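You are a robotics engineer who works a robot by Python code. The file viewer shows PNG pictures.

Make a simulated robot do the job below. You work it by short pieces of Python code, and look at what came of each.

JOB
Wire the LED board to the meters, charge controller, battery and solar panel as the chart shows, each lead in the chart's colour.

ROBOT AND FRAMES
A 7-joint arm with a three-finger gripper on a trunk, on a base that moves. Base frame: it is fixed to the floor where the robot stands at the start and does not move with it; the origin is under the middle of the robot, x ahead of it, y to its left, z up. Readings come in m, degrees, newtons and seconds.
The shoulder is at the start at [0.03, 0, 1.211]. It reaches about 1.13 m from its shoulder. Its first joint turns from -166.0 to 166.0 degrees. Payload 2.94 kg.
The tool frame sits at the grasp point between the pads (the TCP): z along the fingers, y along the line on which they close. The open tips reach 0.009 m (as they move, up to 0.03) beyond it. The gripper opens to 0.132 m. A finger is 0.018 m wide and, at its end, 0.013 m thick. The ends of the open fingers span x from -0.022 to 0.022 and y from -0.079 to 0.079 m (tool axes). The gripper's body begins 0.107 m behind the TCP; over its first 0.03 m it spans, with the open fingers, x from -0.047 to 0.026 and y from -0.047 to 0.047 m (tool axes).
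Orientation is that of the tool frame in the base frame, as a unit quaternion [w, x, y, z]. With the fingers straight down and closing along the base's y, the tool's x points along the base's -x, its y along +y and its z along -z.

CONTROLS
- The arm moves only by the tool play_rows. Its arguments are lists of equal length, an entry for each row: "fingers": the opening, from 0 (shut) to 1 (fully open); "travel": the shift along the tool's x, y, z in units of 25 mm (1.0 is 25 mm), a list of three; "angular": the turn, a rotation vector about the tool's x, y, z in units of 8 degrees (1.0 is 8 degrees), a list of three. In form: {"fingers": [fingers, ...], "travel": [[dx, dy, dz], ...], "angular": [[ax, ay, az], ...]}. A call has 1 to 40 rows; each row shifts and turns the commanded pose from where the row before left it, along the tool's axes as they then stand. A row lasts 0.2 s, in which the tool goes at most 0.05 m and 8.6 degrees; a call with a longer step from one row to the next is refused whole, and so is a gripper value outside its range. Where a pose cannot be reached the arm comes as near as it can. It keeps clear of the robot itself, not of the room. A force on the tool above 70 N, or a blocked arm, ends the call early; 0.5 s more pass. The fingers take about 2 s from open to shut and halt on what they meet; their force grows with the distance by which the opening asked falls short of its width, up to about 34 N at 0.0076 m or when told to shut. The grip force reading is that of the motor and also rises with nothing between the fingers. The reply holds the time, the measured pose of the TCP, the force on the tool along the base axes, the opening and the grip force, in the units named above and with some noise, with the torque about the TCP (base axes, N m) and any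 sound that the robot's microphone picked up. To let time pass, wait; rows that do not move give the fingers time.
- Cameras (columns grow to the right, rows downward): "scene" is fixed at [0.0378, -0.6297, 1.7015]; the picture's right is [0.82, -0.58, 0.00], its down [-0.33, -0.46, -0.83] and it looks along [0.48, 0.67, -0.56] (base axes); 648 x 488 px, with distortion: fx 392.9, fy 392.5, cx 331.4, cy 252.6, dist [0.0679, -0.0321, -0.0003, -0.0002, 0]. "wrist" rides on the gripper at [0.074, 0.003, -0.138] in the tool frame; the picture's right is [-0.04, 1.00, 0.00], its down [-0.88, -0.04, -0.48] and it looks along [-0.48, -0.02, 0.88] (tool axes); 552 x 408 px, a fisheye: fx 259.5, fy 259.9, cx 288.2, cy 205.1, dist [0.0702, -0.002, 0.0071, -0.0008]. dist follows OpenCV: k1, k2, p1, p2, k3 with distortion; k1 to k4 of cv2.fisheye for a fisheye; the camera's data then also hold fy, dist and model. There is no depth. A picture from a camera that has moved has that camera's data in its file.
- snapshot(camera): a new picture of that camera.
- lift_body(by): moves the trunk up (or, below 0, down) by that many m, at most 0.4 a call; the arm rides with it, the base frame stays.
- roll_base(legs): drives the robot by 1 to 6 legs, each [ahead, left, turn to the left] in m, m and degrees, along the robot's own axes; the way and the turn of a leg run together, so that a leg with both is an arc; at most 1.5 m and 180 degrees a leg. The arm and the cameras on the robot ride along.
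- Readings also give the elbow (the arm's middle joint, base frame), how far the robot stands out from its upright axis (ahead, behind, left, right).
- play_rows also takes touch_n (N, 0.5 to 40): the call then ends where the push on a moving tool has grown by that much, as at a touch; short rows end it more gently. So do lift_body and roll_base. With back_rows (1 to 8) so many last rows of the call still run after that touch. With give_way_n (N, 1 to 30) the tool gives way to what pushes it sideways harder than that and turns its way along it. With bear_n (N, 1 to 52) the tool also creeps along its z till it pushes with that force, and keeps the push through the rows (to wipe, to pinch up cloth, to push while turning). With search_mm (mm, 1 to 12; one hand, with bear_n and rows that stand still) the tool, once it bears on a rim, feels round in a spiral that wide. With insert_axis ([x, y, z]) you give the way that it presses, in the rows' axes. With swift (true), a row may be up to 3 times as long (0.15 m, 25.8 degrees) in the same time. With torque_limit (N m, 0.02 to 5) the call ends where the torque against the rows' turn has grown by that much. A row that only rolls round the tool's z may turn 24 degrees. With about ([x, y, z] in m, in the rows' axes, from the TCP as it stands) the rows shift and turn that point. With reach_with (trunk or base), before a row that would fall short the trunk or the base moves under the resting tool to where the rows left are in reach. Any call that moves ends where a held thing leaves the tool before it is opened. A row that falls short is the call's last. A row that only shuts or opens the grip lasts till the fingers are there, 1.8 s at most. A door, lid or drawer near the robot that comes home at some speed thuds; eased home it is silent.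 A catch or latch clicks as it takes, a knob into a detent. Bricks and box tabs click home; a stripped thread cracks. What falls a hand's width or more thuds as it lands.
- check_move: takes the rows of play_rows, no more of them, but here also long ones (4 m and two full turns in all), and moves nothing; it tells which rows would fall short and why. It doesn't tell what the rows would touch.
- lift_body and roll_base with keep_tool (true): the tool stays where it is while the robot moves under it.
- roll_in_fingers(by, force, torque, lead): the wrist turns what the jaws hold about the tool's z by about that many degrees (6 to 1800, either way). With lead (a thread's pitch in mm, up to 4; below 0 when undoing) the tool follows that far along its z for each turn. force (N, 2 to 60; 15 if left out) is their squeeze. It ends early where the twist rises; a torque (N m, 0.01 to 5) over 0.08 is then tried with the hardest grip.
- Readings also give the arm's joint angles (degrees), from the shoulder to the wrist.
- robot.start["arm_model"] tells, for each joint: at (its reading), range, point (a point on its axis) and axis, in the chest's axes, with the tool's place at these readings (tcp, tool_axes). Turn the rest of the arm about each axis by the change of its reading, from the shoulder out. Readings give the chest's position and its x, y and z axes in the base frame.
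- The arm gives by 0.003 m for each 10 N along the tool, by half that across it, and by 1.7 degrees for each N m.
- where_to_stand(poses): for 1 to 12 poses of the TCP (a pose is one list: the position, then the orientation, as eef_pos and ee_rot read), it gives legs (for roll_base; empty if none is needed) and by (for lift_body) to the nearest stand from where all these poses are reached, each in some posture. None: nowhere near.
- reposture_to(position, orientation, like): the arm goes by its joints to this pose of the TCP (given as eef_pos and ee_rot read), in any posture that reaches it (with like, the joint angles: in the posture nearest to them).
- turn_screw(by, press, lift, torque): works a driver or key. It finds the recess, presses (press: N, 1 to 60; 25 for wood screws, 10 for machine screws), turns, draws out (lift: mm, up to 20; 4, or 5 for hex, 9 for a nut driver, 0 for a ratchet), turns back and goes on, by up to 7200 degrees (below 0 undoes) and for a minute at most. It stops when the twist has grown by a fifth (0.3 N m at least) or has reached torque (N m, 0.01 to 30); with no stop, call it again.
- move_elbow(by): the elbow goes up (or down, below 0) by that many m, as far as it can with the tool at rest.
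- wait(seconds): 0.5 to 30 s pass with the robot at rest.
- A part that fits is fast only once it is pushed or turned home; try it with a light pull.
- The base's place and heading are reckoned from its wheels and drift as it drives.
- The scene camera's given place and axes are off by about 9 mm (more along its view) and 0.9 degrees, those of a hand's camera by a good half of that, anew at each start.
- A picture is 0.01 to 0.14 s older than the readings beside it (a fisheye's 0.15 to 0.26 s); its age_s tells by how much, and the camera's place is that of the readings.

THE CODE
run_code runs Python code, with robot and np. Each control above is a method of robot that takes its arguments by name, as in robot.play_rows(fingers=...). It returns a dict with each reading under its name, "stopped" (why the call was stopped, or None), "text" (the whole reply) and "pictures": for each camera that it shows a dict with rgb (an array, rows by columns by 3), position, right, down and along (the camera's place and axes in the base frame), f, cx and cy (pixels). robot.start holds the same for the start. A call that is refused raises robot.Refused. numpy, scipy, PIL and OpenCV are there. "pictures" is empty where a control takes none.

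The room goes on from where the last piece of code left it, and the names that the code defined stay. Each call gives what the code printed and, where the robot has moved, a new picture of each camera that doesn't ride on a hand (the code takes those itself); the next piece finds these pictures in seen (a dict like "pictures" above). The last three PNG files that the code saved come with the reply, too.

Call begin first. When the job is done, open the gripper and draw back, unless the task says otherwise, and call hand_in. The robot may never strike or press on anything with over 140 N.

Request:
begin()

```text
The code runs in /workdir/runs/start0.
t: 0.0
eef_pos: [0.3788, 0.3252, 1.2631]
ee_rot: [-0.001, 0.0, 1.0, 0.0]
ft_force: [-0.3, -0.1, -1.3]
wrist_torque: [0.01, 0.01, 0.0]
finger_gap: 0.1319
grip_force: 0.0
joint angles: [-43.1, -4.4, 16.6, 98.8, 0.0, 68.8, 43.1]
elbow: [0.0814, 0.05, 1.6454]
trunk travel left (down, up): [-0.275, 0.265]
robot x, y, heading: [-0.0011, -0.0013, -0.1]
stands out: [0.439, 0.27, 0.414, 0.27]
chest position: [0.0033, 0.003, 1.2112]
chest axes: [[1.0, 0.0, -0.0026], [0.0, 1.0, -0.0028], [0.0026, 0.0028, 1.0]]
at 0 s; pictures: scene
```

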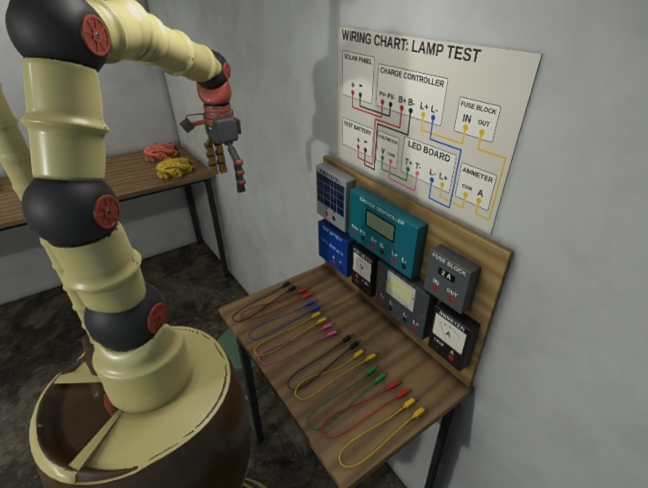

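```python
from PIL import Image
import cv2, json
print(robot.start.keys())
print(robot.start['arm_model'])
s=robot.snapshot(camera='scene')
print(s.keys()); 
p=s['pictures']['scene']; print({k:v for k,v in p.items() if k!='rgb'})
Image.fromarray(p['rgb']).resize((1944,1464),Image.LANCZOS).save('scene.png')
s=robot.snapshot(camera='wrist')
p=s['pictures']['wrist']; print({k:v for k,v in p.items() if k!='rgb'})
Image.fromarray(p['rgb']).resize((1104,816),Image.LANCZOS).save('wrist.png')
print(s['text'])
```

```text
dict_keys(['stopped', 'text', 't', 'eef_pos', 'ee_rot', 'ft_force', 'wrist_torque', 'finger_gap', 'grip_force', 'joint angles', 'elbow', 'trunk travel left (down, up)', 'robot x, y, heading', 'stands out', 'chest position', 'chest axes', 'pictures', 'arm_model'])
{'at': [-43.08, -4.37, 16.63, 98.8, 0.01, 68.81, 43.07], 'range': [[-164.0, 164.0], [-84.0, 118.0], [-26.0, 95.0], [2.0, 147.0], [-164.0, 164.0], [-115.0, 115.0], [-172.0, 172.0]], 'point': [[0.0274, -0.0029, -0.1769], [0.0269, -0.0034, 0.0011], [0.0139, -0.0157, 0.224], [0.0777, 0.0439, 0.434], [0.1787, 0.1383, 0.4259], [0.3703, 0.3175, 0.326], [0.3706, 0.3178, 0.256]], 'axis': [[0.0026, 0.0028, -1.0], [-0.683, 0.7305, 0.0003], [-0.683, 0.7305, 0.0003], [-0.683, 0.7305, 0.0003], [0.6826, 0.6384, -0.3557], [-0.6829, 0.7305, 0.0006], [0.0041, 0.0046, -1.0]], 'slides': [False, False, False, False, False, False, False], 'tcp': [0.3714, 0.3187, 0.0581], 'tool_axes': [[-1.0, 0.0, -0.0041], [0.0, 1.0, 0.0046], [0.0041, 0.0046, -1.0]]}
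dict_keys(['stopped', 'text', 'taken', 'pictures'])
{'position': array([ 0.0378, -0.6297,  1.7015]), 'right': array([ 0.8164, -0.5775,  0.    ]), 'down': array([-0.3252, -0.4598, -0.8263]), 'along': array([ 0.4772,  0.6746, -0.5632]), 'f': 392.9, 'cx': 331.4, 'cy': 252.6, 'fy': 392.5, 'dist': array([ 0.0679, -0.0321, -0.0003, -0.0002,  0.    ]), 'model': 'radial', 'age_s': 0.121}
{'position': array([0.3047, 0.3304, 1.4019]), 'right': array([0.0418, 0.9992, 0.    ]), 'down': array([ 0.8792, -0.0368,  0.4752]), 'along': array([ 0.4747, -0.0199, -0.88  ]), 'f': 259.5, 'cx': 288.2, 'cy': 205.1, 'fy': 259.9, 'dist': array([ 0.0702, -0.002 ,  0.0071, -0.0008]), 'model': 'fisheye', 'age_s': 0.238}
taken
at 0 s; pictures: scene.png, wrist.png
```

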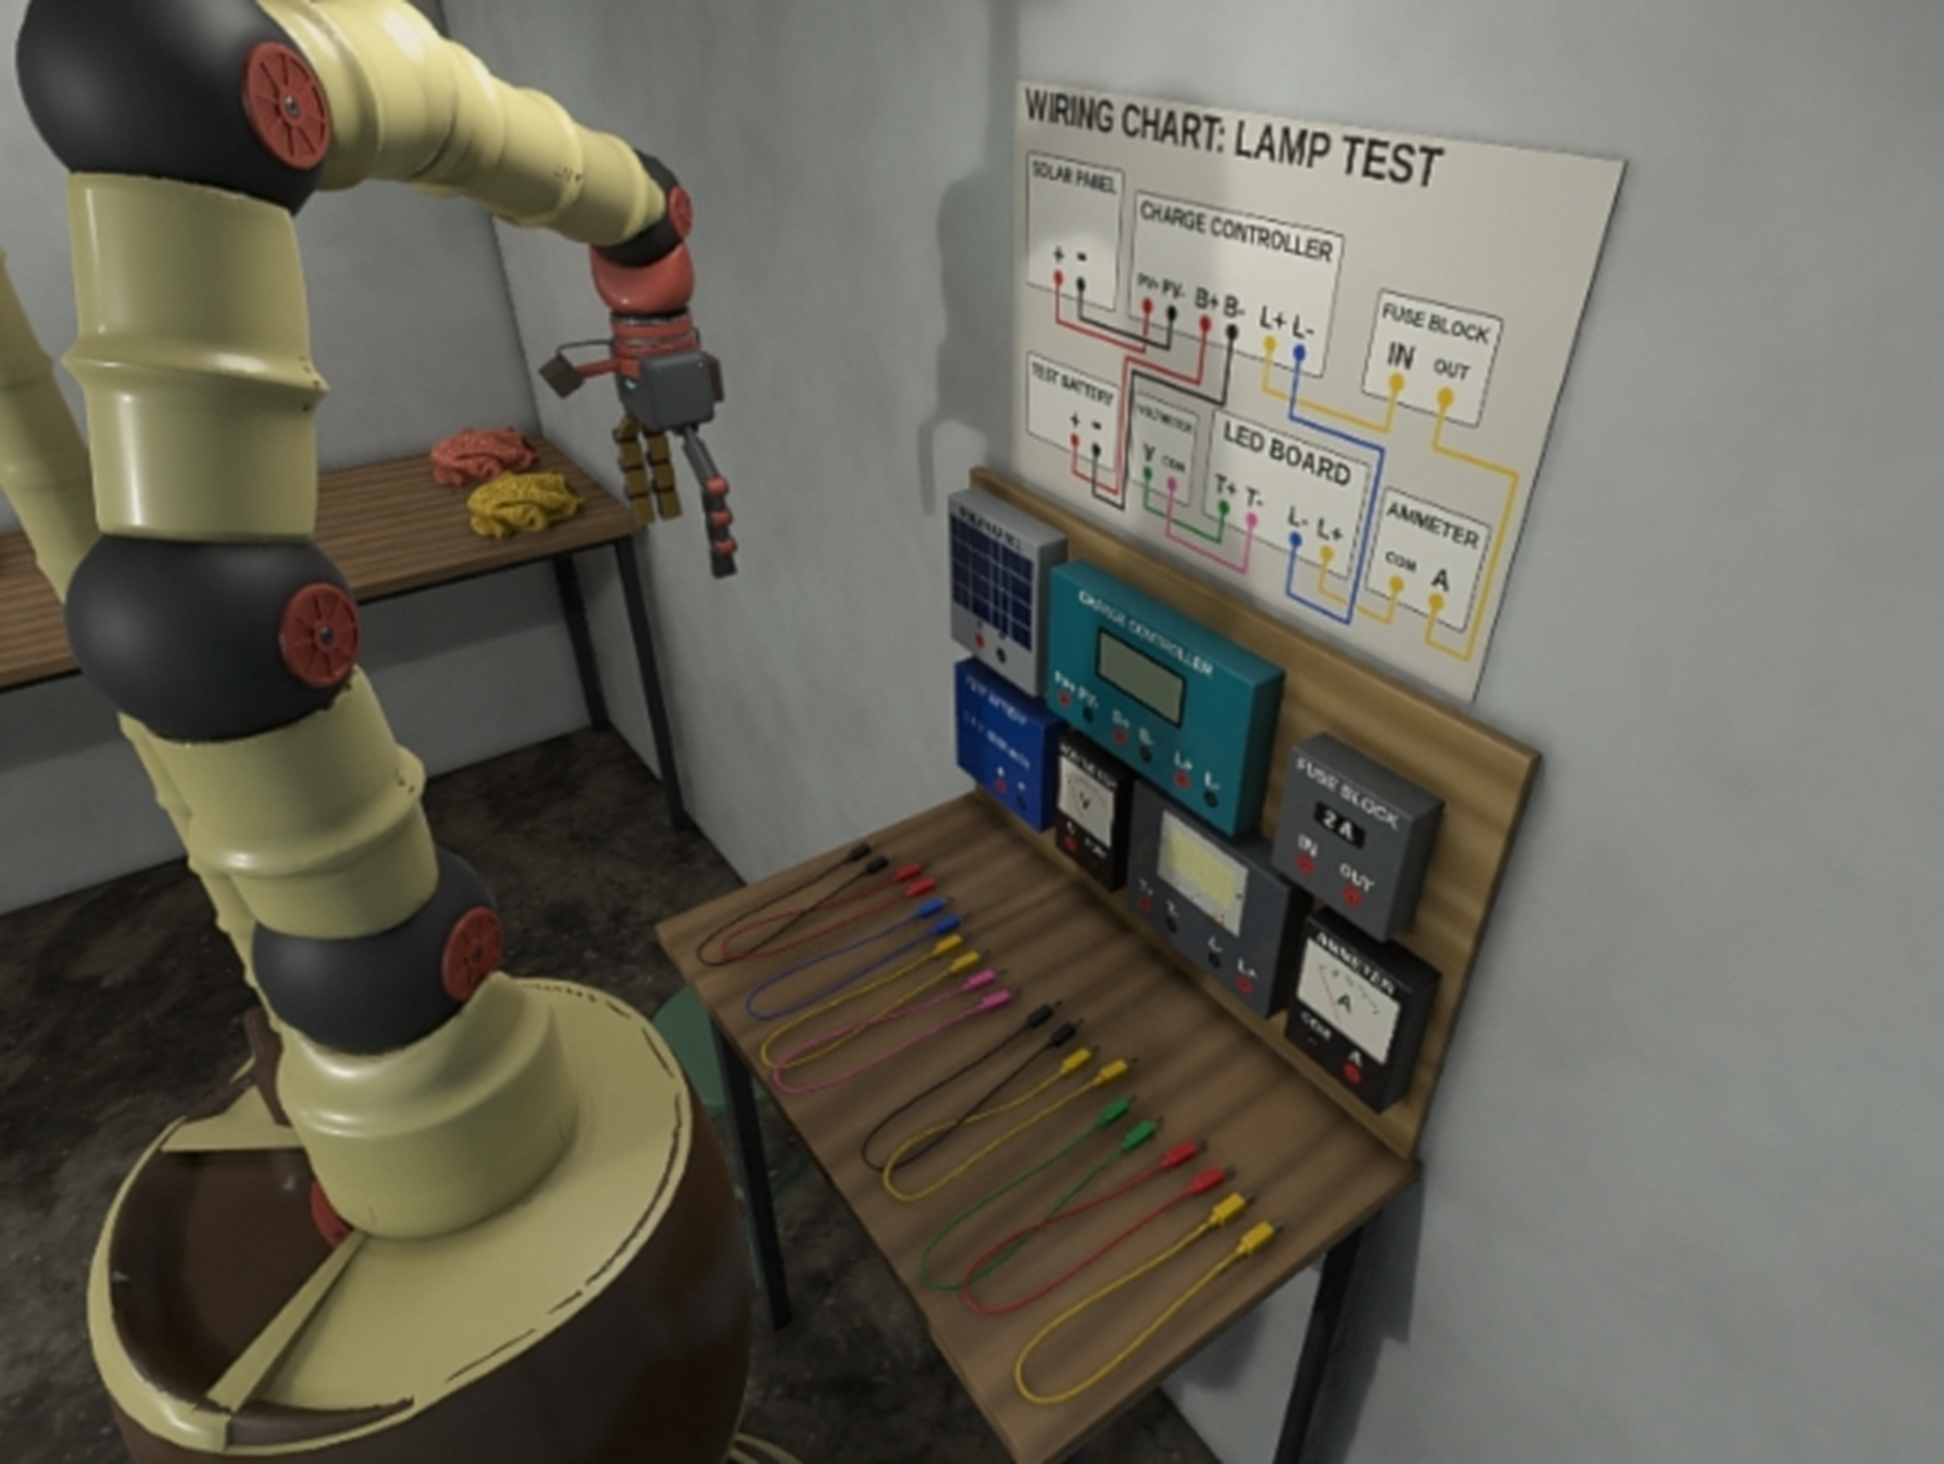

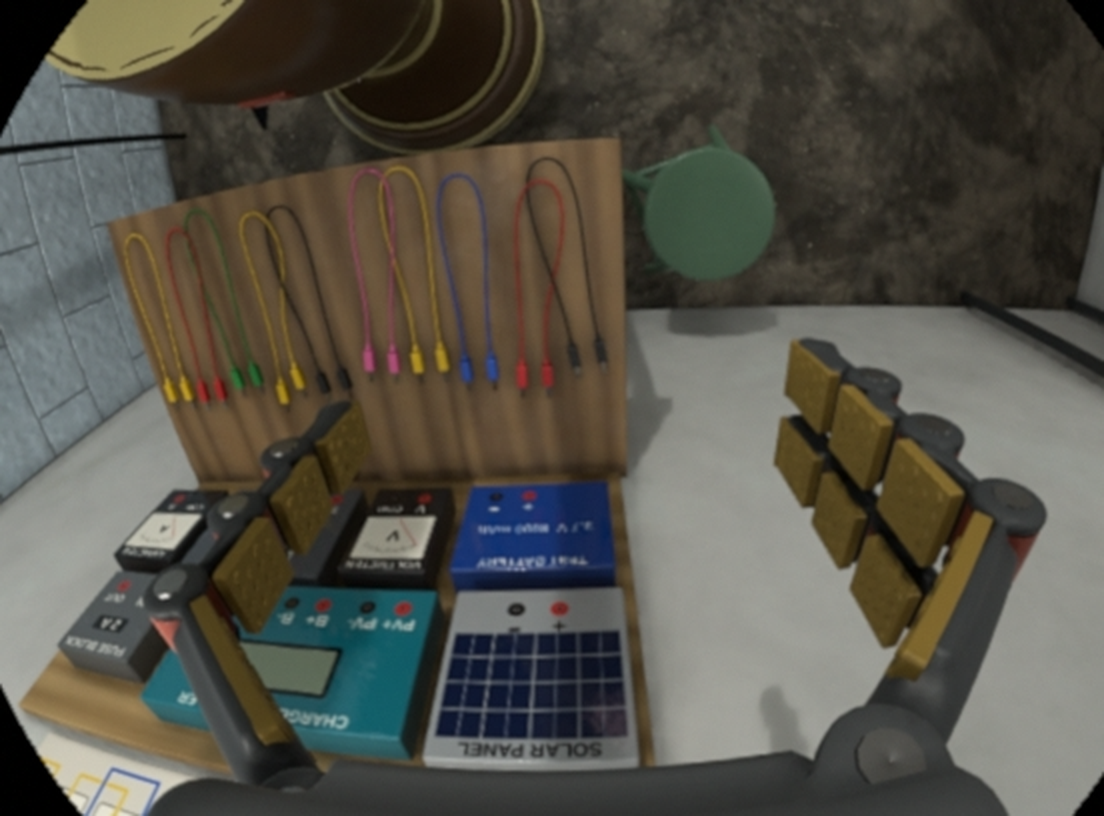

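```python
imgs=[robot.snapshot(camera='scene')['pictures']['scene']['rgb'].astype(float) for i in range(6)]
avg=np.mean(imgs,0).astype(np.uint8)
scene0=avg
Image.fromarray(avg[20:245,330:550]).resize((1540,1575),Image.BICUBIC).save('chart.png')
Image.fromarray(avg[150:400,300:520]).resize((1320,1500),Image.BICUBIC).save('panel.png')
```

```text
at 0 s; pictures: chart.png, panel.png
```

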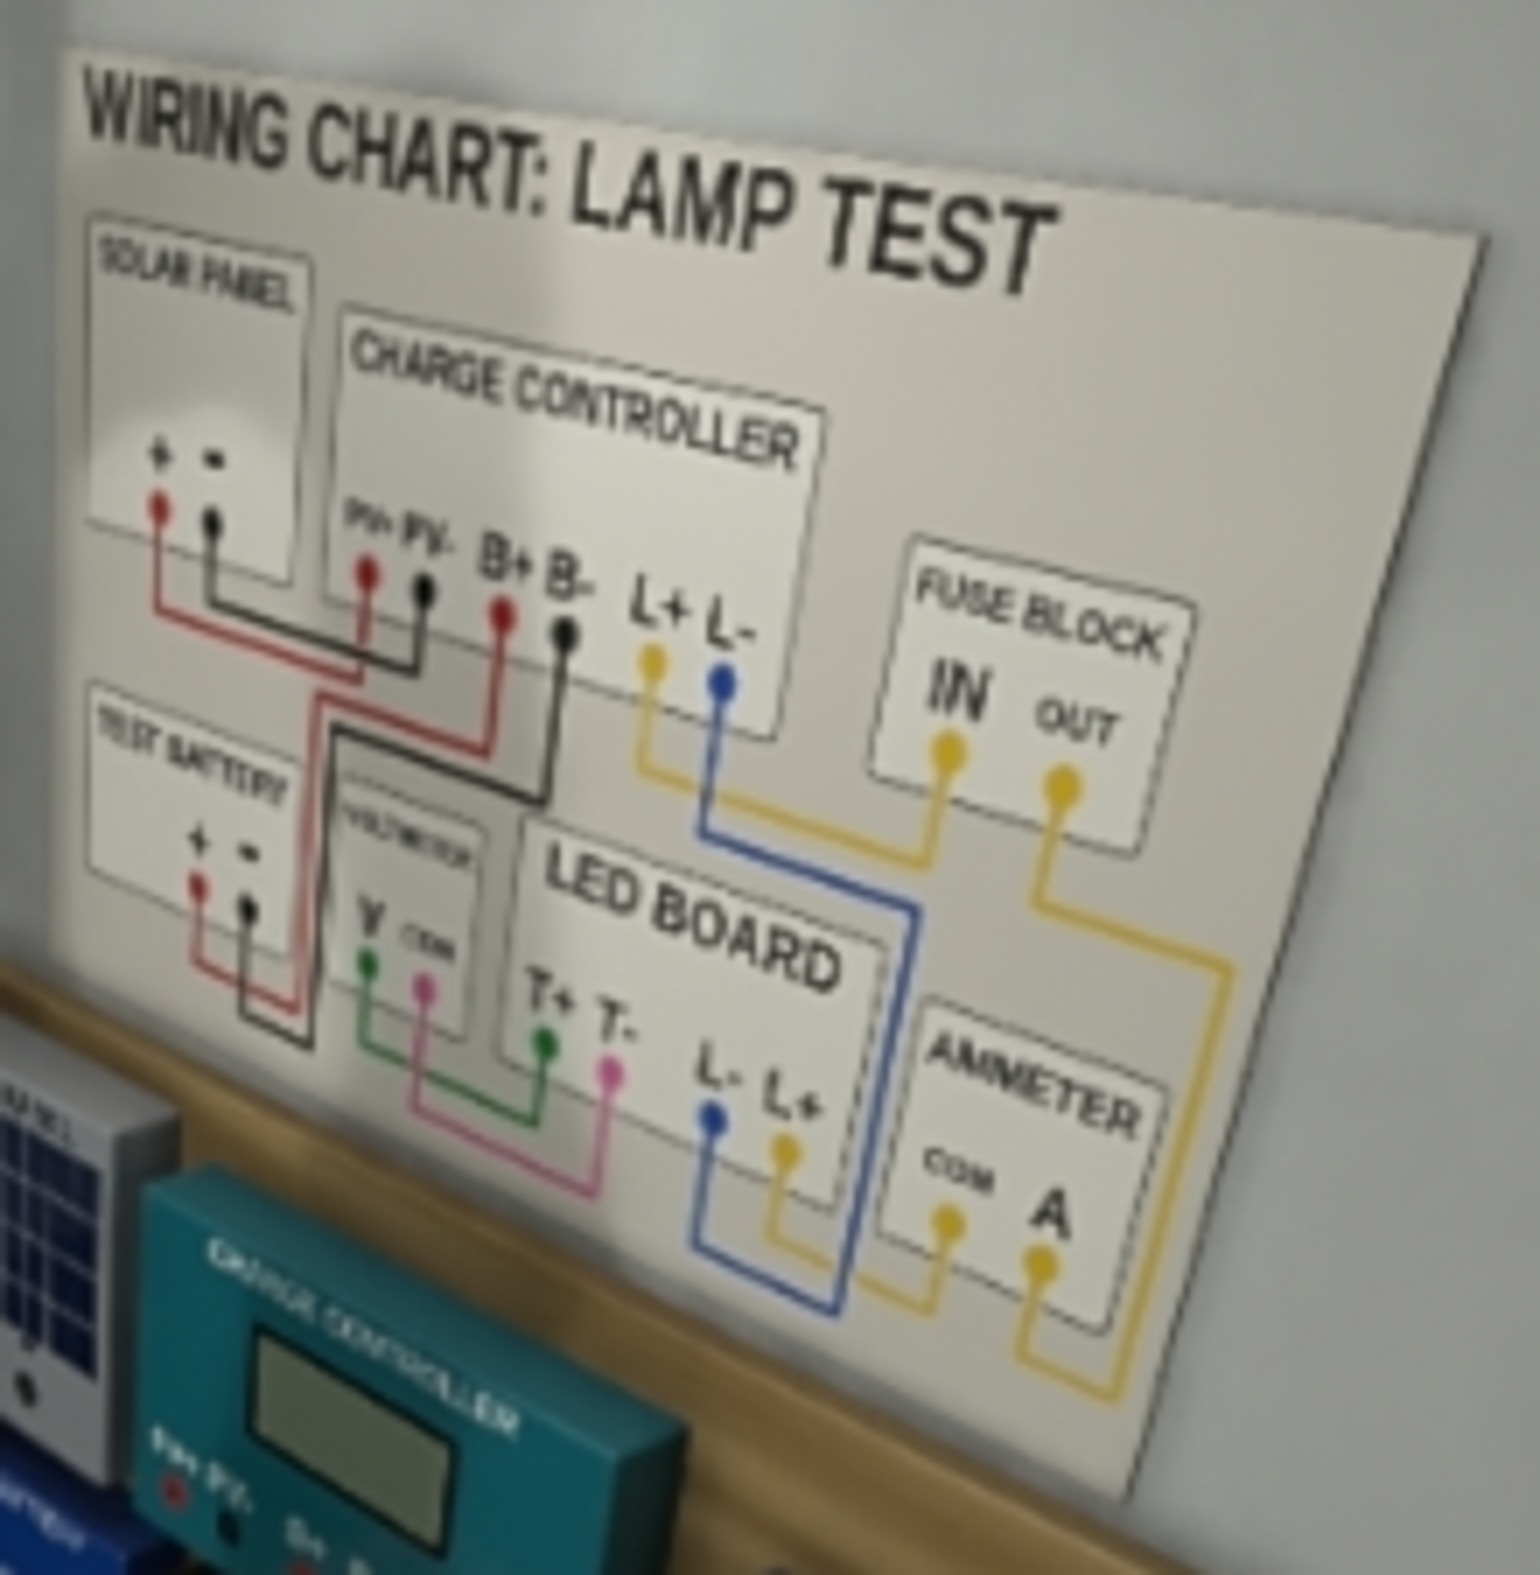

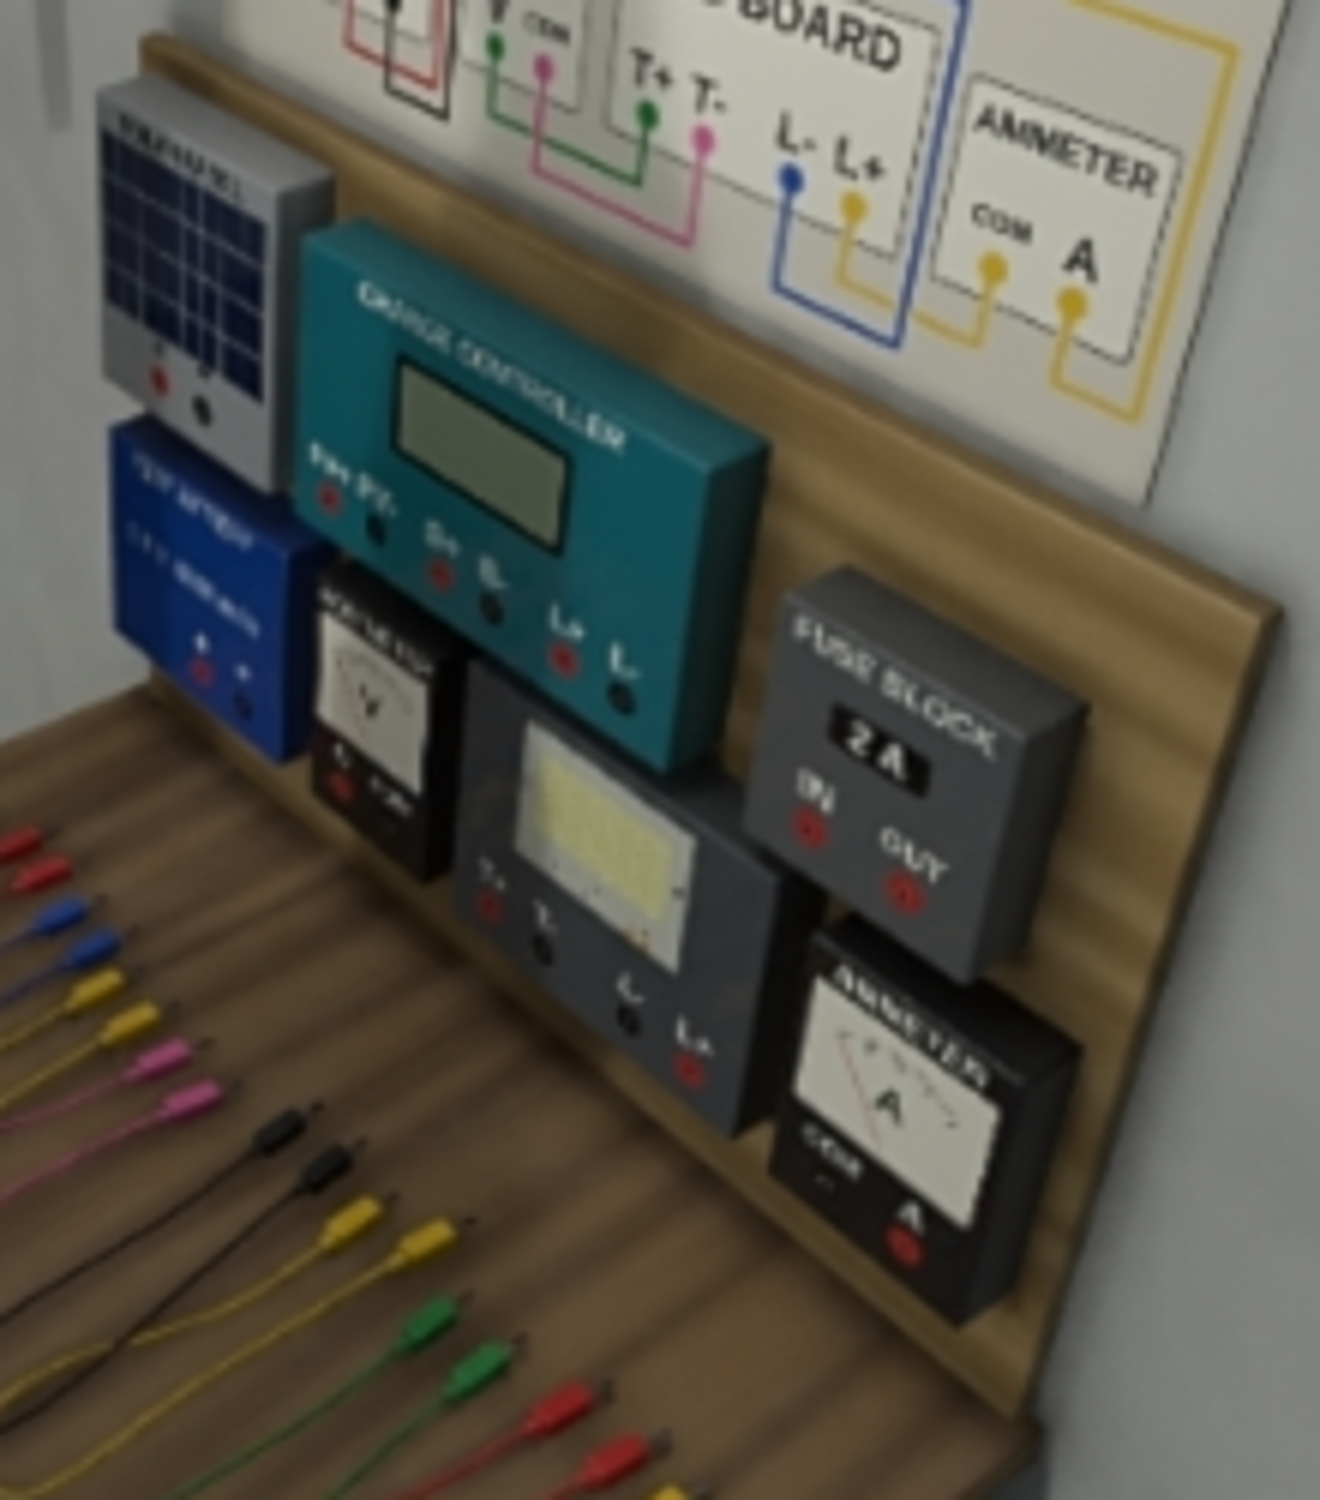

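```python
src = r'''
import numpy as np, cv2
from PIL import Image, ImageDraw
from scipy.spatial.transform import Rotation as Rot
def q2R(q): return Rot.from_quat([q[1],q[2],q[3],q[0]]).as_matrix()
def R2q(R):
    q=Rot.from_matrix(R).as_quat(); return [float(q[3]),float(q[0]),float(q[1]),float(q[2])]
def Kof(p): return np.array([[p['f'],0,p['cx']],[0,p['fy'],p['cy']],[0,0,1.]])
def camR(p):
    R=np.array([p['right'],p['down'],p['along']]).T
    u,s,v=np.linalg.svd(R); return u@v
def undist(p,uv):
    uv=np.array(uv,float).reshape(-1,1,2)
    if p['model']=='fisheye':
        n=cv2.fisheye.undistortPoints(uv,Kof(p),np.array(p['dist'],float))
    else:
        n=cv2.undistortPoints(uv,Kof(p),np.array(p['dist'],float))
    n=n.reshape(-1,2); d=np.c_[n,np.ones(len(n))]
    return d/np.linalg.norm(d,axis=1)[:,None]
def ray(p,uv):
    return np.array(p['position']), (camR(p)@undist(p,uv).T).T[0]
def projc(p,Pc):
    Pc=np.array(Pc,float).reshape(-1,3)
    if p['model']=='fisheye':
        r=np.hypot(Pc[:,0],Pc[:,1])+1e-12; th=np.arctan2(r,Pc[:,2]); k=p['dist']
        td=th*(1+k[0]*th**2+k[1]*th**4+k[2]*th**6+k[3]*th**8)
        return np.c_[p['f']*td*Pc[:,0]/r+p['cx'],p['fy']*td*Pc[:,1]/r+p['cy']]
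    return cv2.projectPoints(Pc,np.zeros(3),np.zeros(3),Kof(p),np.array(p['dist'],float))[0].reshape(-1,2)
def proj(p,P):
    P=np.array(P,float).reshape(-1,3)
    return projc(p,(P-np.array(p['position']))@camR(p))
def tri(obs):
    A=np.zeros((3,3));b=np.zeros(3);rs=[]
    for p,uv in obs:
        o,d=ray(p,uv);M=np.eye(3)-np.outer(d,d);A+=M;b+=M@o;rs.append((o,M))
    X=np.linalg.solve(A,b)
    return X,[float(np.linalg.norm(M@(X-o))) for o,M in rs]
def hit(p,uv,axis,val):
    o,d=ray(p,uv); t=(val-o[axis])/d[axis]; return o+t*d
'''
open('h1.py','w').write(src); exec(src)
np.set_printoptions(precision=4,suppress=True,linewidth=160)
ps=robot.snapshot(camera='scene')['pictures']['scene']; pw=robot.snapshot(camera='wrist')['pictures']['wrist']
def T(a,b): 
    return tri([(ps,(np.array(a)+.5)/3-.5),(pw,(np.array(b)+.5)/2-.5)])
for n,a,b in [('table corner',(655,925),(620,139)),('solar+',(979,640),(560,608)),('solar-',(1001,655),(516,609)),('PV+',(1064,698),(403,608)),('PV-',(1088,714),(367,607)),('B+',(1120,737),(323,606)),('bat+',(1001,785),(529,495)),('V',(1070,843),(425,498)),('OUT',(1352,896),(124,586)),('A',(1352,1073),(179,499)),
  ('blk1',(858,853),(600,349)),('red1',(908,873),(547,374)),('pink2',(995,1000),(368,358)),('yel last',(1257,1238),(169,390))]:
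    print(n,*T(a,b))
```

```text
table corner [0.2948 0.3765 0.8204] [0.000787853347698356, 0.0007878533476984048]
solar+ [0.6739 0.2997 1.0899] [0.0002998756927046275, 0.0002998756927044783]
solar- [0.6746 0.2595 1.0896] [0.00045338087375530723, 0.0004533808737554186]
PV+ [0.675  0.1517 1.0901] [0.0007378451625730764, 0.0007378451625727637]
PV- [0.6757 0.1145 1.0901] [0.0008651146497316863, 0.0008651146497317665]
B+ [0.6766 0.0665 1.09  ] [0.0021301662630583544, 0.002130166263058188]
bat+ [0.6743 0.2589 0.9201] [0.00027815149602906046, 0.00027815149602913685]
V [0.6754 0.1322 0.9187] [0.0011090057358648197, 0.0011090057358647746]
OUT [ 0.6784 -0.2124  1.0899] [0.0033025092474570413, 0.003302509247456847]
A [ 0.6789 -0.2485  0.9195] [0.0036826598191092327, 0.003682659819109243]
blk1 [0.5322 0.3483 0.8287] [8.433116732974288e-05, 8.433116732958543e-05]
red1 [0.5614 0.2834 0.8285] [0.0005938326178182097, 0.0005938326178179179]
pink2 [0.5275 0.0618 0.83  ] [0.000727901080610124, 0.0007279010806102301]
yel last [ 0.5517 -0.2761  0.83  ] [0.0020489873756220473, 0.002048987375622306]
at 0 s; pictures: none, as the robot has not moved
```

```python
src = r'''
import time
ST={'r':robot.start,'f':1.0}
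def upd(r):
    if 'eef_pos' in r: ST['r']=r
    return r
def pose():
    r=ST['r']; return np.array(r['eef_pos'],float), q2R(r['ee_rot'])
def Rpitch(pitch,yaw=0,roll=0):
    # fingers down at pitch 0, leaning toward +x (the panel) as pitch grows; yaw about base z; roll about tool z
    R0=np.diag([-1.,1,-1])
    return Rot.from_euler('z',yaw,degrees=True).as_matrix()@Rot.from_euler('y',-pitch,degrees=True).as_matrix()@R0@Rot.from_euler('z',roll,degrees=True).as_matrix()
def mkrows(p0,R0,way,f,step=0.03,astep=6.0,f0=None):
    F=[];Tr=[];An=[]
    p,R=p0.copy(),R0.copy()
    for (p1,R1) in way:
        p1=np.array(p1,float)
        rv=Rot.from_matrix(R.T@R1).as_rotvec()
        n=int(max(1,np.ceil(np.linalg.norm(p1-p)/step-1e-6),np.ceil(np.degrees(np.linalg.norm(rv))/astep-1e-6)))
        dp=(p1-p)/n; dR=Rot.from_rotvec(rv/n).as_matrix()
        for i in range(n):
            Tr.append((R.T@dp/0.025).tolist()); An.append((np.degrees(rv/n)/8).tolist()); F.append(float(f))
            R=R@dR
        p=p1;R=R1
    return F,Tr,An
def brief(r,tag=''):
    p=np.array(r['eef_pos']); print(tag,'t',r['t'],'p',p,'F',r['ft_force'],'T',r['wrist_torque'],'gap',r['finger_gap'],'grip',r['grip_force'],'| stop:',r['stopped'])
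def go(p1=None,R1=None,f=None,step=0.03,astep=6.0,way=None,hold=0,quiet=False,**kw):
    p0,R0=pose()
    if f is None: f=ST['f']
    ST['f']=f
    if way is None: way=[(p0 if p1 is None else p1, R0 if R1 is None else R1)]
    F,Tr,An=mkrows(p0,R0,way,f,step,astep)
    for i in range(hold): F.append(float(f));Tr.append([0,0,0]);An.append([0,0,0])
    for i in range(0,len(F),40):
        r=upd(robot.play_rows(fingers=F[i:i+40],travel=Tr[i:i+40],angular=An[i:i+40],**kw))
        if r['stopped']: break
    if not quiet or r['stopped']: brief(r)
    return r
def chk(p1,R1,way=None):
    p0,R0=pose()
    F,Tr,An=mkrows(p0,R0,way or [(p1,R1)],ST['f'],0.08,15)
    r=robot.check_move(fingers=F,travel=Tr,angular=An); print(r['text']); return r
def grip(f,n=1):
    ST['f']=f
    r=upd(robot.play_rows(fingers=[float(f)]*n,travel=[[0,0,0]]*n,angular=[[0,0,0]]*n)); brief(r,'grip'); return r
def snap(cam='wrist',n=1):
    ps=[robot.snapshot(camera=cam)['pictures'][cam] for i in range(n)]
    p=dict(ps[-1])
    if n>1:
        p['rgb']=np.clip(np.mean([q['rgb'].astype(float) for q in ps],0)+.5,0,255).astype(np.uint8)
        for k in ['position','right','down','along']: p[k]=np.mean([q[k] for q in ps],0)
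    return p
def show(p,name,box=None,s=2,rot=False,marks=None,gamma=1.0):
    im=p['rgb'] if isinstance(p,dict) else p
    if gamma!=1: im=(255*(im/255.)**gamma).astype(np.uint8)
    x0,y0=0,0
    if box is not None:
        x0,y0,x1,y1=[int(v) for v in box]; im=np.array(Image.fromarray(im).crop((x0,y0,x1,y1)))
    I=Image.fromarray(im).resize((int(im.shape[1]*s),int(im.shape[0]*s)),Image.BICUBIC)
    if marks is not None:
        d=ImageDraw.Draw(I)
        for m in np.array(marks).reshape(-1,2):
            u,v=(m[0]-x0+.5)*s-.5,(m[1]-y0+.5)*s-.5
            d.line([u-5,v,u+5,v],fill=(0,255,255)); d.line([u,v-5,u,v+5],fill=(0,255,255))
    if rot: I=I.rotate(180)
    if name: I.save(name)
    return I
'''
open('h2.py','w').write(src); exec(src)
r=grip(0.11)
print(r['text'])
pw=snap(); show(pw,'w.png')
ps=snap('scene',3); show(ps,'s.png',(170,80,280,210),9)
```

```text
grip t 2.5 p [0.377  0.3244 1.2659] F [0.9, 0.0, -0.5] T [0.02, -0.01, 0.02] gap 0.0142 grip 0.1 | stop: None
t: 2.5
eef_pos: [0.377, 0.3244, 1.2659]
ee_rot: [-0.001, 0.0, 1.0, 0.0]
ft_force: [0.9, 0.0, -0.5]
mean force: [-0.07, -0.03, 0.16]
wrist_torque: [0.02, -0.01, 0.02]
finger_gap: 0.0142
grip_force: 0.1
joint angles: [-43.1, -4.6, 16.6, 98.9, 0.0, 69.0, 43.1]
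elbow: [0.0786, 0.0463, 1.6426]
joints allow a turn about the tool's z of: [130.0, -210.0]
trunk travel left (down, up): [-0.275, 0.265]
robot x, y, heading: [-0.0011, -0.0013, -0.1]
stands out: [0.438, 0.27, 0.385, 0.27]
chest position: [0.0032, 0.0029, 1.2113]
chest axes: [[1.0, 0.0, -0.0025], [0.0, 1.0, -0.0027], [0.0025, 0.0027, 1.0]]
at 2 s; pictures: scene, w.png, s.png
```

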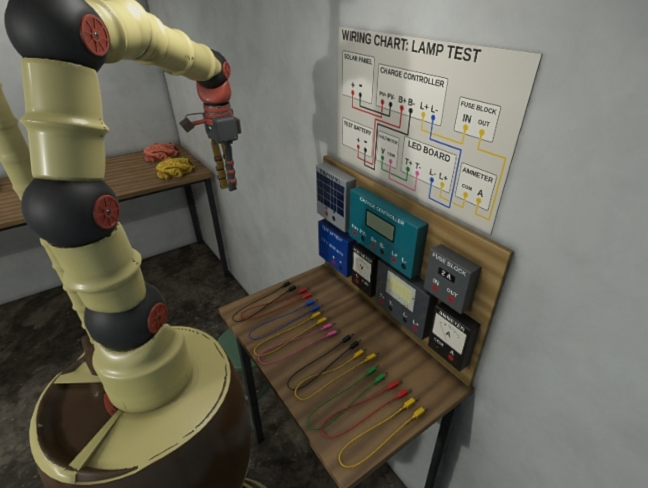

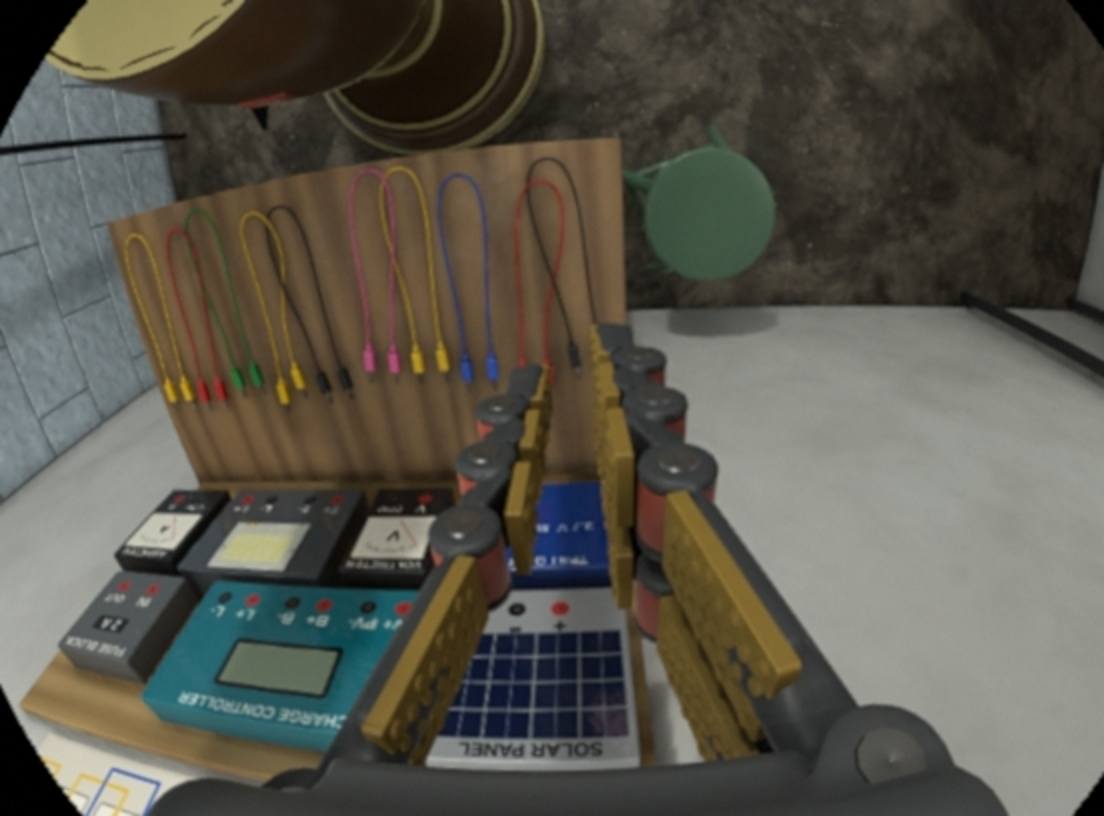

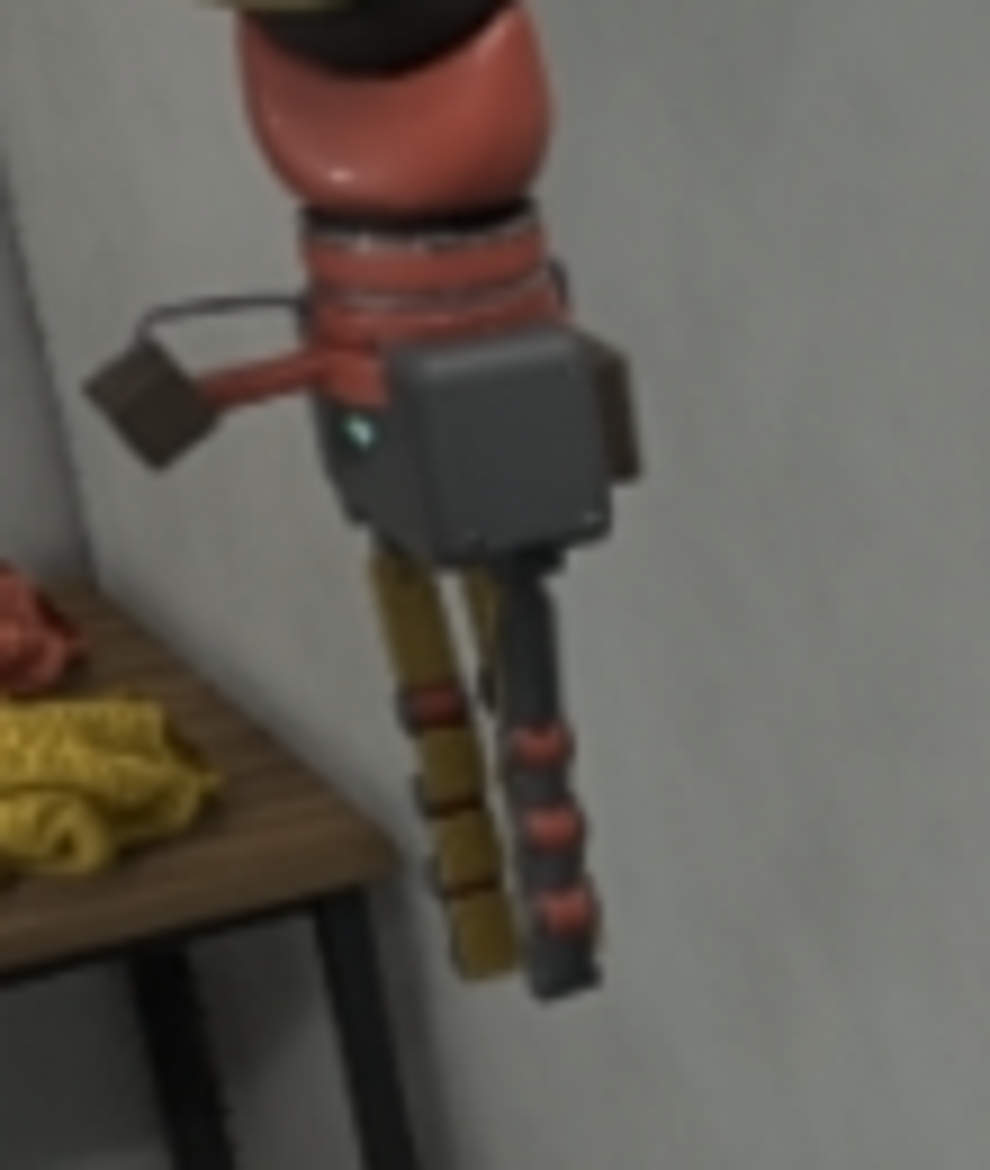

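```python
for i in range(5):
    r=upd(robot.wait(seconds=0.5)); print(r['eef_pos'],r['ee_rot'],r['ft_force'],r['joint angles'])
chk([0.5,0.1,1.1],Rpitch(40))
r=go([0.5,0.1,1.1],Rpitch(40),f=1.0,hold=2)
print(r['text'])
pw=snap(n=3); show(pw,'w.png',rot=True)
```

```text
[0.3772, 0.3246, 1.2657] [-0.001, 0.0, 1.0, 0.0] [-0.7, 0.3, 0.7] [-43.0, -4.6, 16.6, 98.9, 0.1, 69.0, 43.0]
[0.3772, 0.3245, 1.2657] [-0.001, 0.0, 1.0, 0.0] [-0.3, 0.1, 0.2] [-43.0, -4.6, 16.6, 98.9, 0.1, 69.0, 43.0]
[0.3772, 0.3245, 1.2657] [-0.001, 0.0, 1.0, 0.0] [-0.6, 0.3, 0.5] [-43.0, -4.6, 16.6, 98.9, 0.1, 69.0, 43.0]
[0.3772, 0.3245, 1.2657] [-0.001, 0.0, 1.0, 0.0] [-0.2, 0.5, 0.6] [-43.0, -4.6, 16.6, 98.9, 0.1, 69.0, 43.0]
[0.3772, 0.3245, 1.2657] [-0.001, 0.0, 1.0, 0.0] [0.1, -0.7, -0.3] [-43.0, -4.6, 16.6, 98.9, 0.1, 69.0, 43.0]
every row is in reach
 t 8.0 p [0.4989 0.101  1.099 ] F [0.1, 0.0, 0.5] T [0.03, -0.01, 0.03] gap 0.1318 grip 0.0 | stop: None
t: 8.0
eef_pos: [0.4989, 0.101, 1.099]
ee_rot: [0.343, 0.001, 0.939, -0.003]
ft_force: [0.1, 0.0, 0.5]
mean force: [0.89, -0.06, -0.75]
wrist_torque: [0.03, -0.01, 0.03]
finger_gap: 0.1318
grip_force: 0.0
joint angles: [-18.8, -37.7, 62.2, 111.5, -65.8, 13.3, 79.9]
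elbow: [0.0239, -0.0028, 1.5728]
joints allow a turn about the tool's z of: [130.0, -320.0]
trunk travel left (down, up): [-0.275, 0.265]
robot x, y, heading: [-0.0011, -0.0013, -0.1]
stands out: [0.521, 0.27, 0.276, 0.27]
chest position: [0.0026, 0.0014, 1.2106]
chest axes: [[1.0, 0.0, -0.002], [0.0, 1.0, -0.0014], [0.002, 0.0014, 1.0]]
at 8 s; pictures: scene, w.png
```

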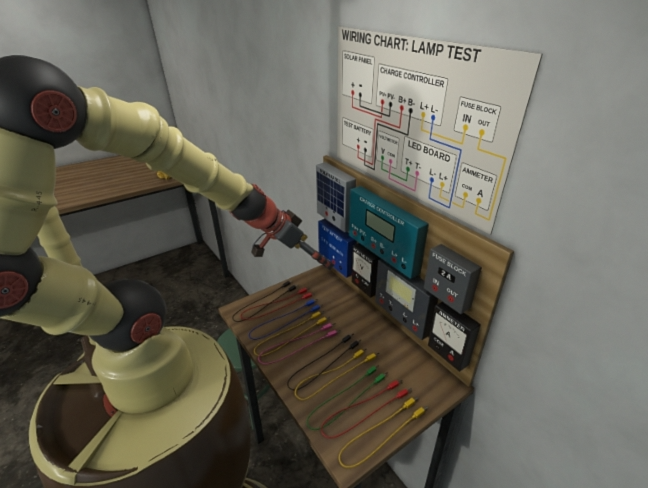

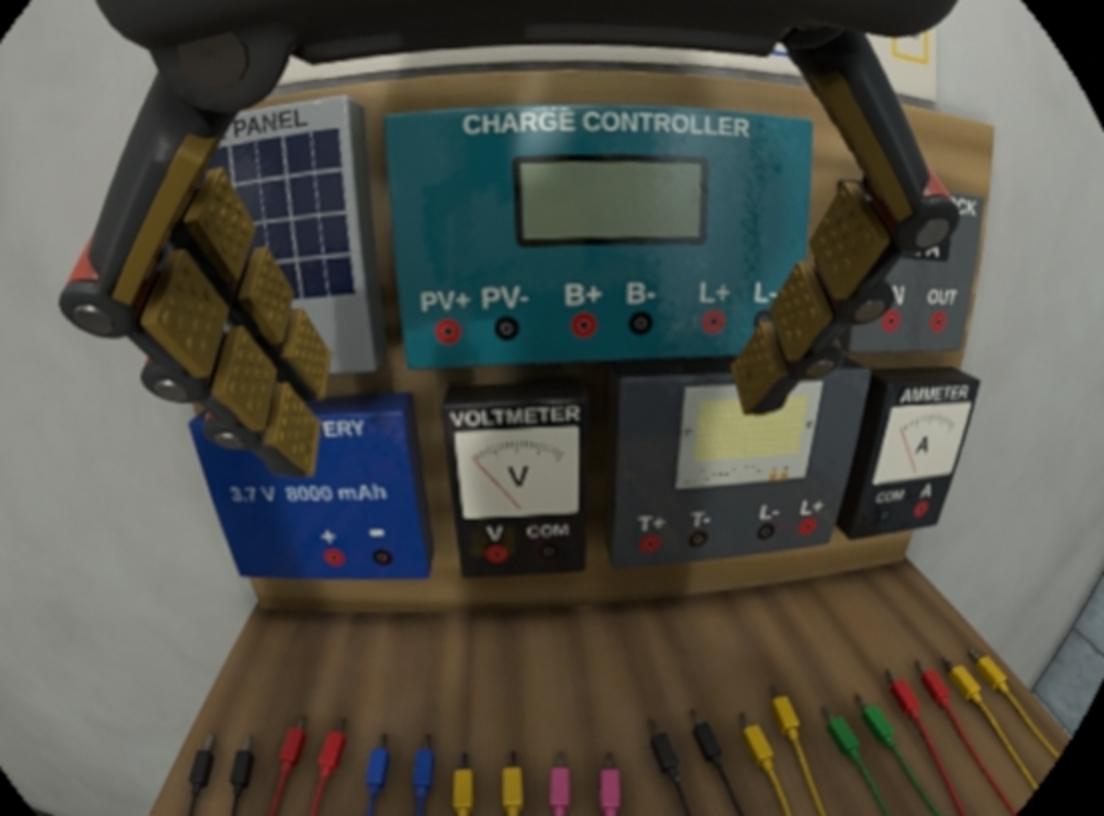

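```python
CAL=[]
def rec(n=3):
    r=upd(robot.wait(seconds=0.5))
    p=snap(n=n); p['eef']=np.array(r['eef_pos']); p['q']=r['ee_rot']; p['j']=r['joint angles']; return p
CAL.append(rec())
plan=[([0.58,0.22,1.12],Rpitch(30)),([0.58,0.22,0.98],Rpitch(30,10,0)),([0.58,0.06,0.98],Rpitch(28,0,25)),([0.58,0.06,1.12],Rpitch(28,0,-25)),
      ([0.58,-0.08,1.12],Rpitch(30,0,0)),([0.58,-0.08,0.97],Rpitch(30,0,0)),([0.58,-0.2,0.97],Rpitch(25,0,0)),([0.57,-0.2,1.12],Rpitch(25,15,0)),([0.54,-0.05,1.08],Rpitch(10,-25,0))]
for p,R in plan:
    r=go(p,R,hold=1); print(r['joint angles'], r['trunk travel left (down, up)'])
    if r['stopped']: break
    CAL.append(rec())
ims=[np.array(show(p,None,s=1,rot=True)) for p in CAL[1:]]
Image.fromarray(np.vstack([np.hstack(ims[i*3:i*3+3]) for i in range(3)])).save('m.png')
```

```text
t 10.2 p [0.5805 0.2177 1.1202] F [0.6, -0.9, -0.3] T [0.02, -0.02, 0.02] gap 0.1318 grip 0.0 | stop: None
[-27.4, -3.9, 34.4, 102.5, -34.4, 23.4, 56.4] [-0.275, 0.265]
 t 12.5 p [0.5775 0.2222 0.9806] F [-0.6, 0.5, 0.3] T [0.01, 0.0, 0.01] gap 0.1318 grip 0.1 | stop: None
[-25.5, -4.1, 57.8, 91.9, -55.5, 9.1, 68.6] [-0.275, 0.265]
 t 14.8 p [0.582  0.0602 0.9804] F [0.4, -0.3, -0.3] T [-0.03, -0.03, -0.01] gap 0.1318 grip 0.0 | stop: None
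[-8.1, -7.5, 59.5, 96.0, -43.1, 5.7, 75.3] [-0.275, 0.265]
 t 17.8 p [0.5783 0.0587 1.1186] F [0.6, 0.6, -0.5] T [-0.01, 0.01, 0.01] gap 0.1318 grip 0.0 | stop: None
[-7.7, 7.4, 6.6, 125.7, -15.6, 12.6, -3.0] [-0.277, 0.263]
 t 20.0 p [ 0.5817 -0.0773  1.1204] F [0.1, 0.0, 0.3] T [-0.01, 0.05, -0.03] gap 0.1318 grip 0.0 | stop: None
[10.7, 5.3, 9.5, 124.2, 25.5, 12.2, -34.5] [-0.275, 0.265]
 t 22.6 p [ 0.5805 -0.081   0.9721] F [0.2, -0.2, -0.8] T [0.04, 0.01, 0.02] gap 0.1318 grip 0.1 | stop: None
[11.1, -10.8, 64.2, 93.9, 61.6, 6.1, -70.8] [-0.275, 0.265]
 t 25.0 p [ 0.5793 -0.2003  0.9679] F [0.2, 0.0, 0.1] T [0.02, 0.02, -0.04] gap 0.1318 grip 0.0 | stop: None
[24.9, 3.6, 50.6, 93.6, 49.1, 13.8, -70.9] [-0.275, 0.265]
 t 27.6 p [ 0.5705 -0.2     1.1196] F [-0.1, 1.1, -0.3] T [0.0, -0.01, -0.02] gap 0.1318 grip 0.1 | stop: None
[28.4, -3.5, 37.0, 97.2, 31.1, 34.6, -67.0] [-0.276, 0.264]
 t 30.3 p [ 0.5401 -0.0497  1.0808] F [0.2, -0.1, -0.9] T [0.01, 0.05, -0.02] gap 0.1318 grip 0.1 | stop: None
[3.6, -1.5, 32.0, 104.9, -7.1, 35.0, 27.0] [-0.276, 0.264]
at 31 s; pictures: scene, m.png
```

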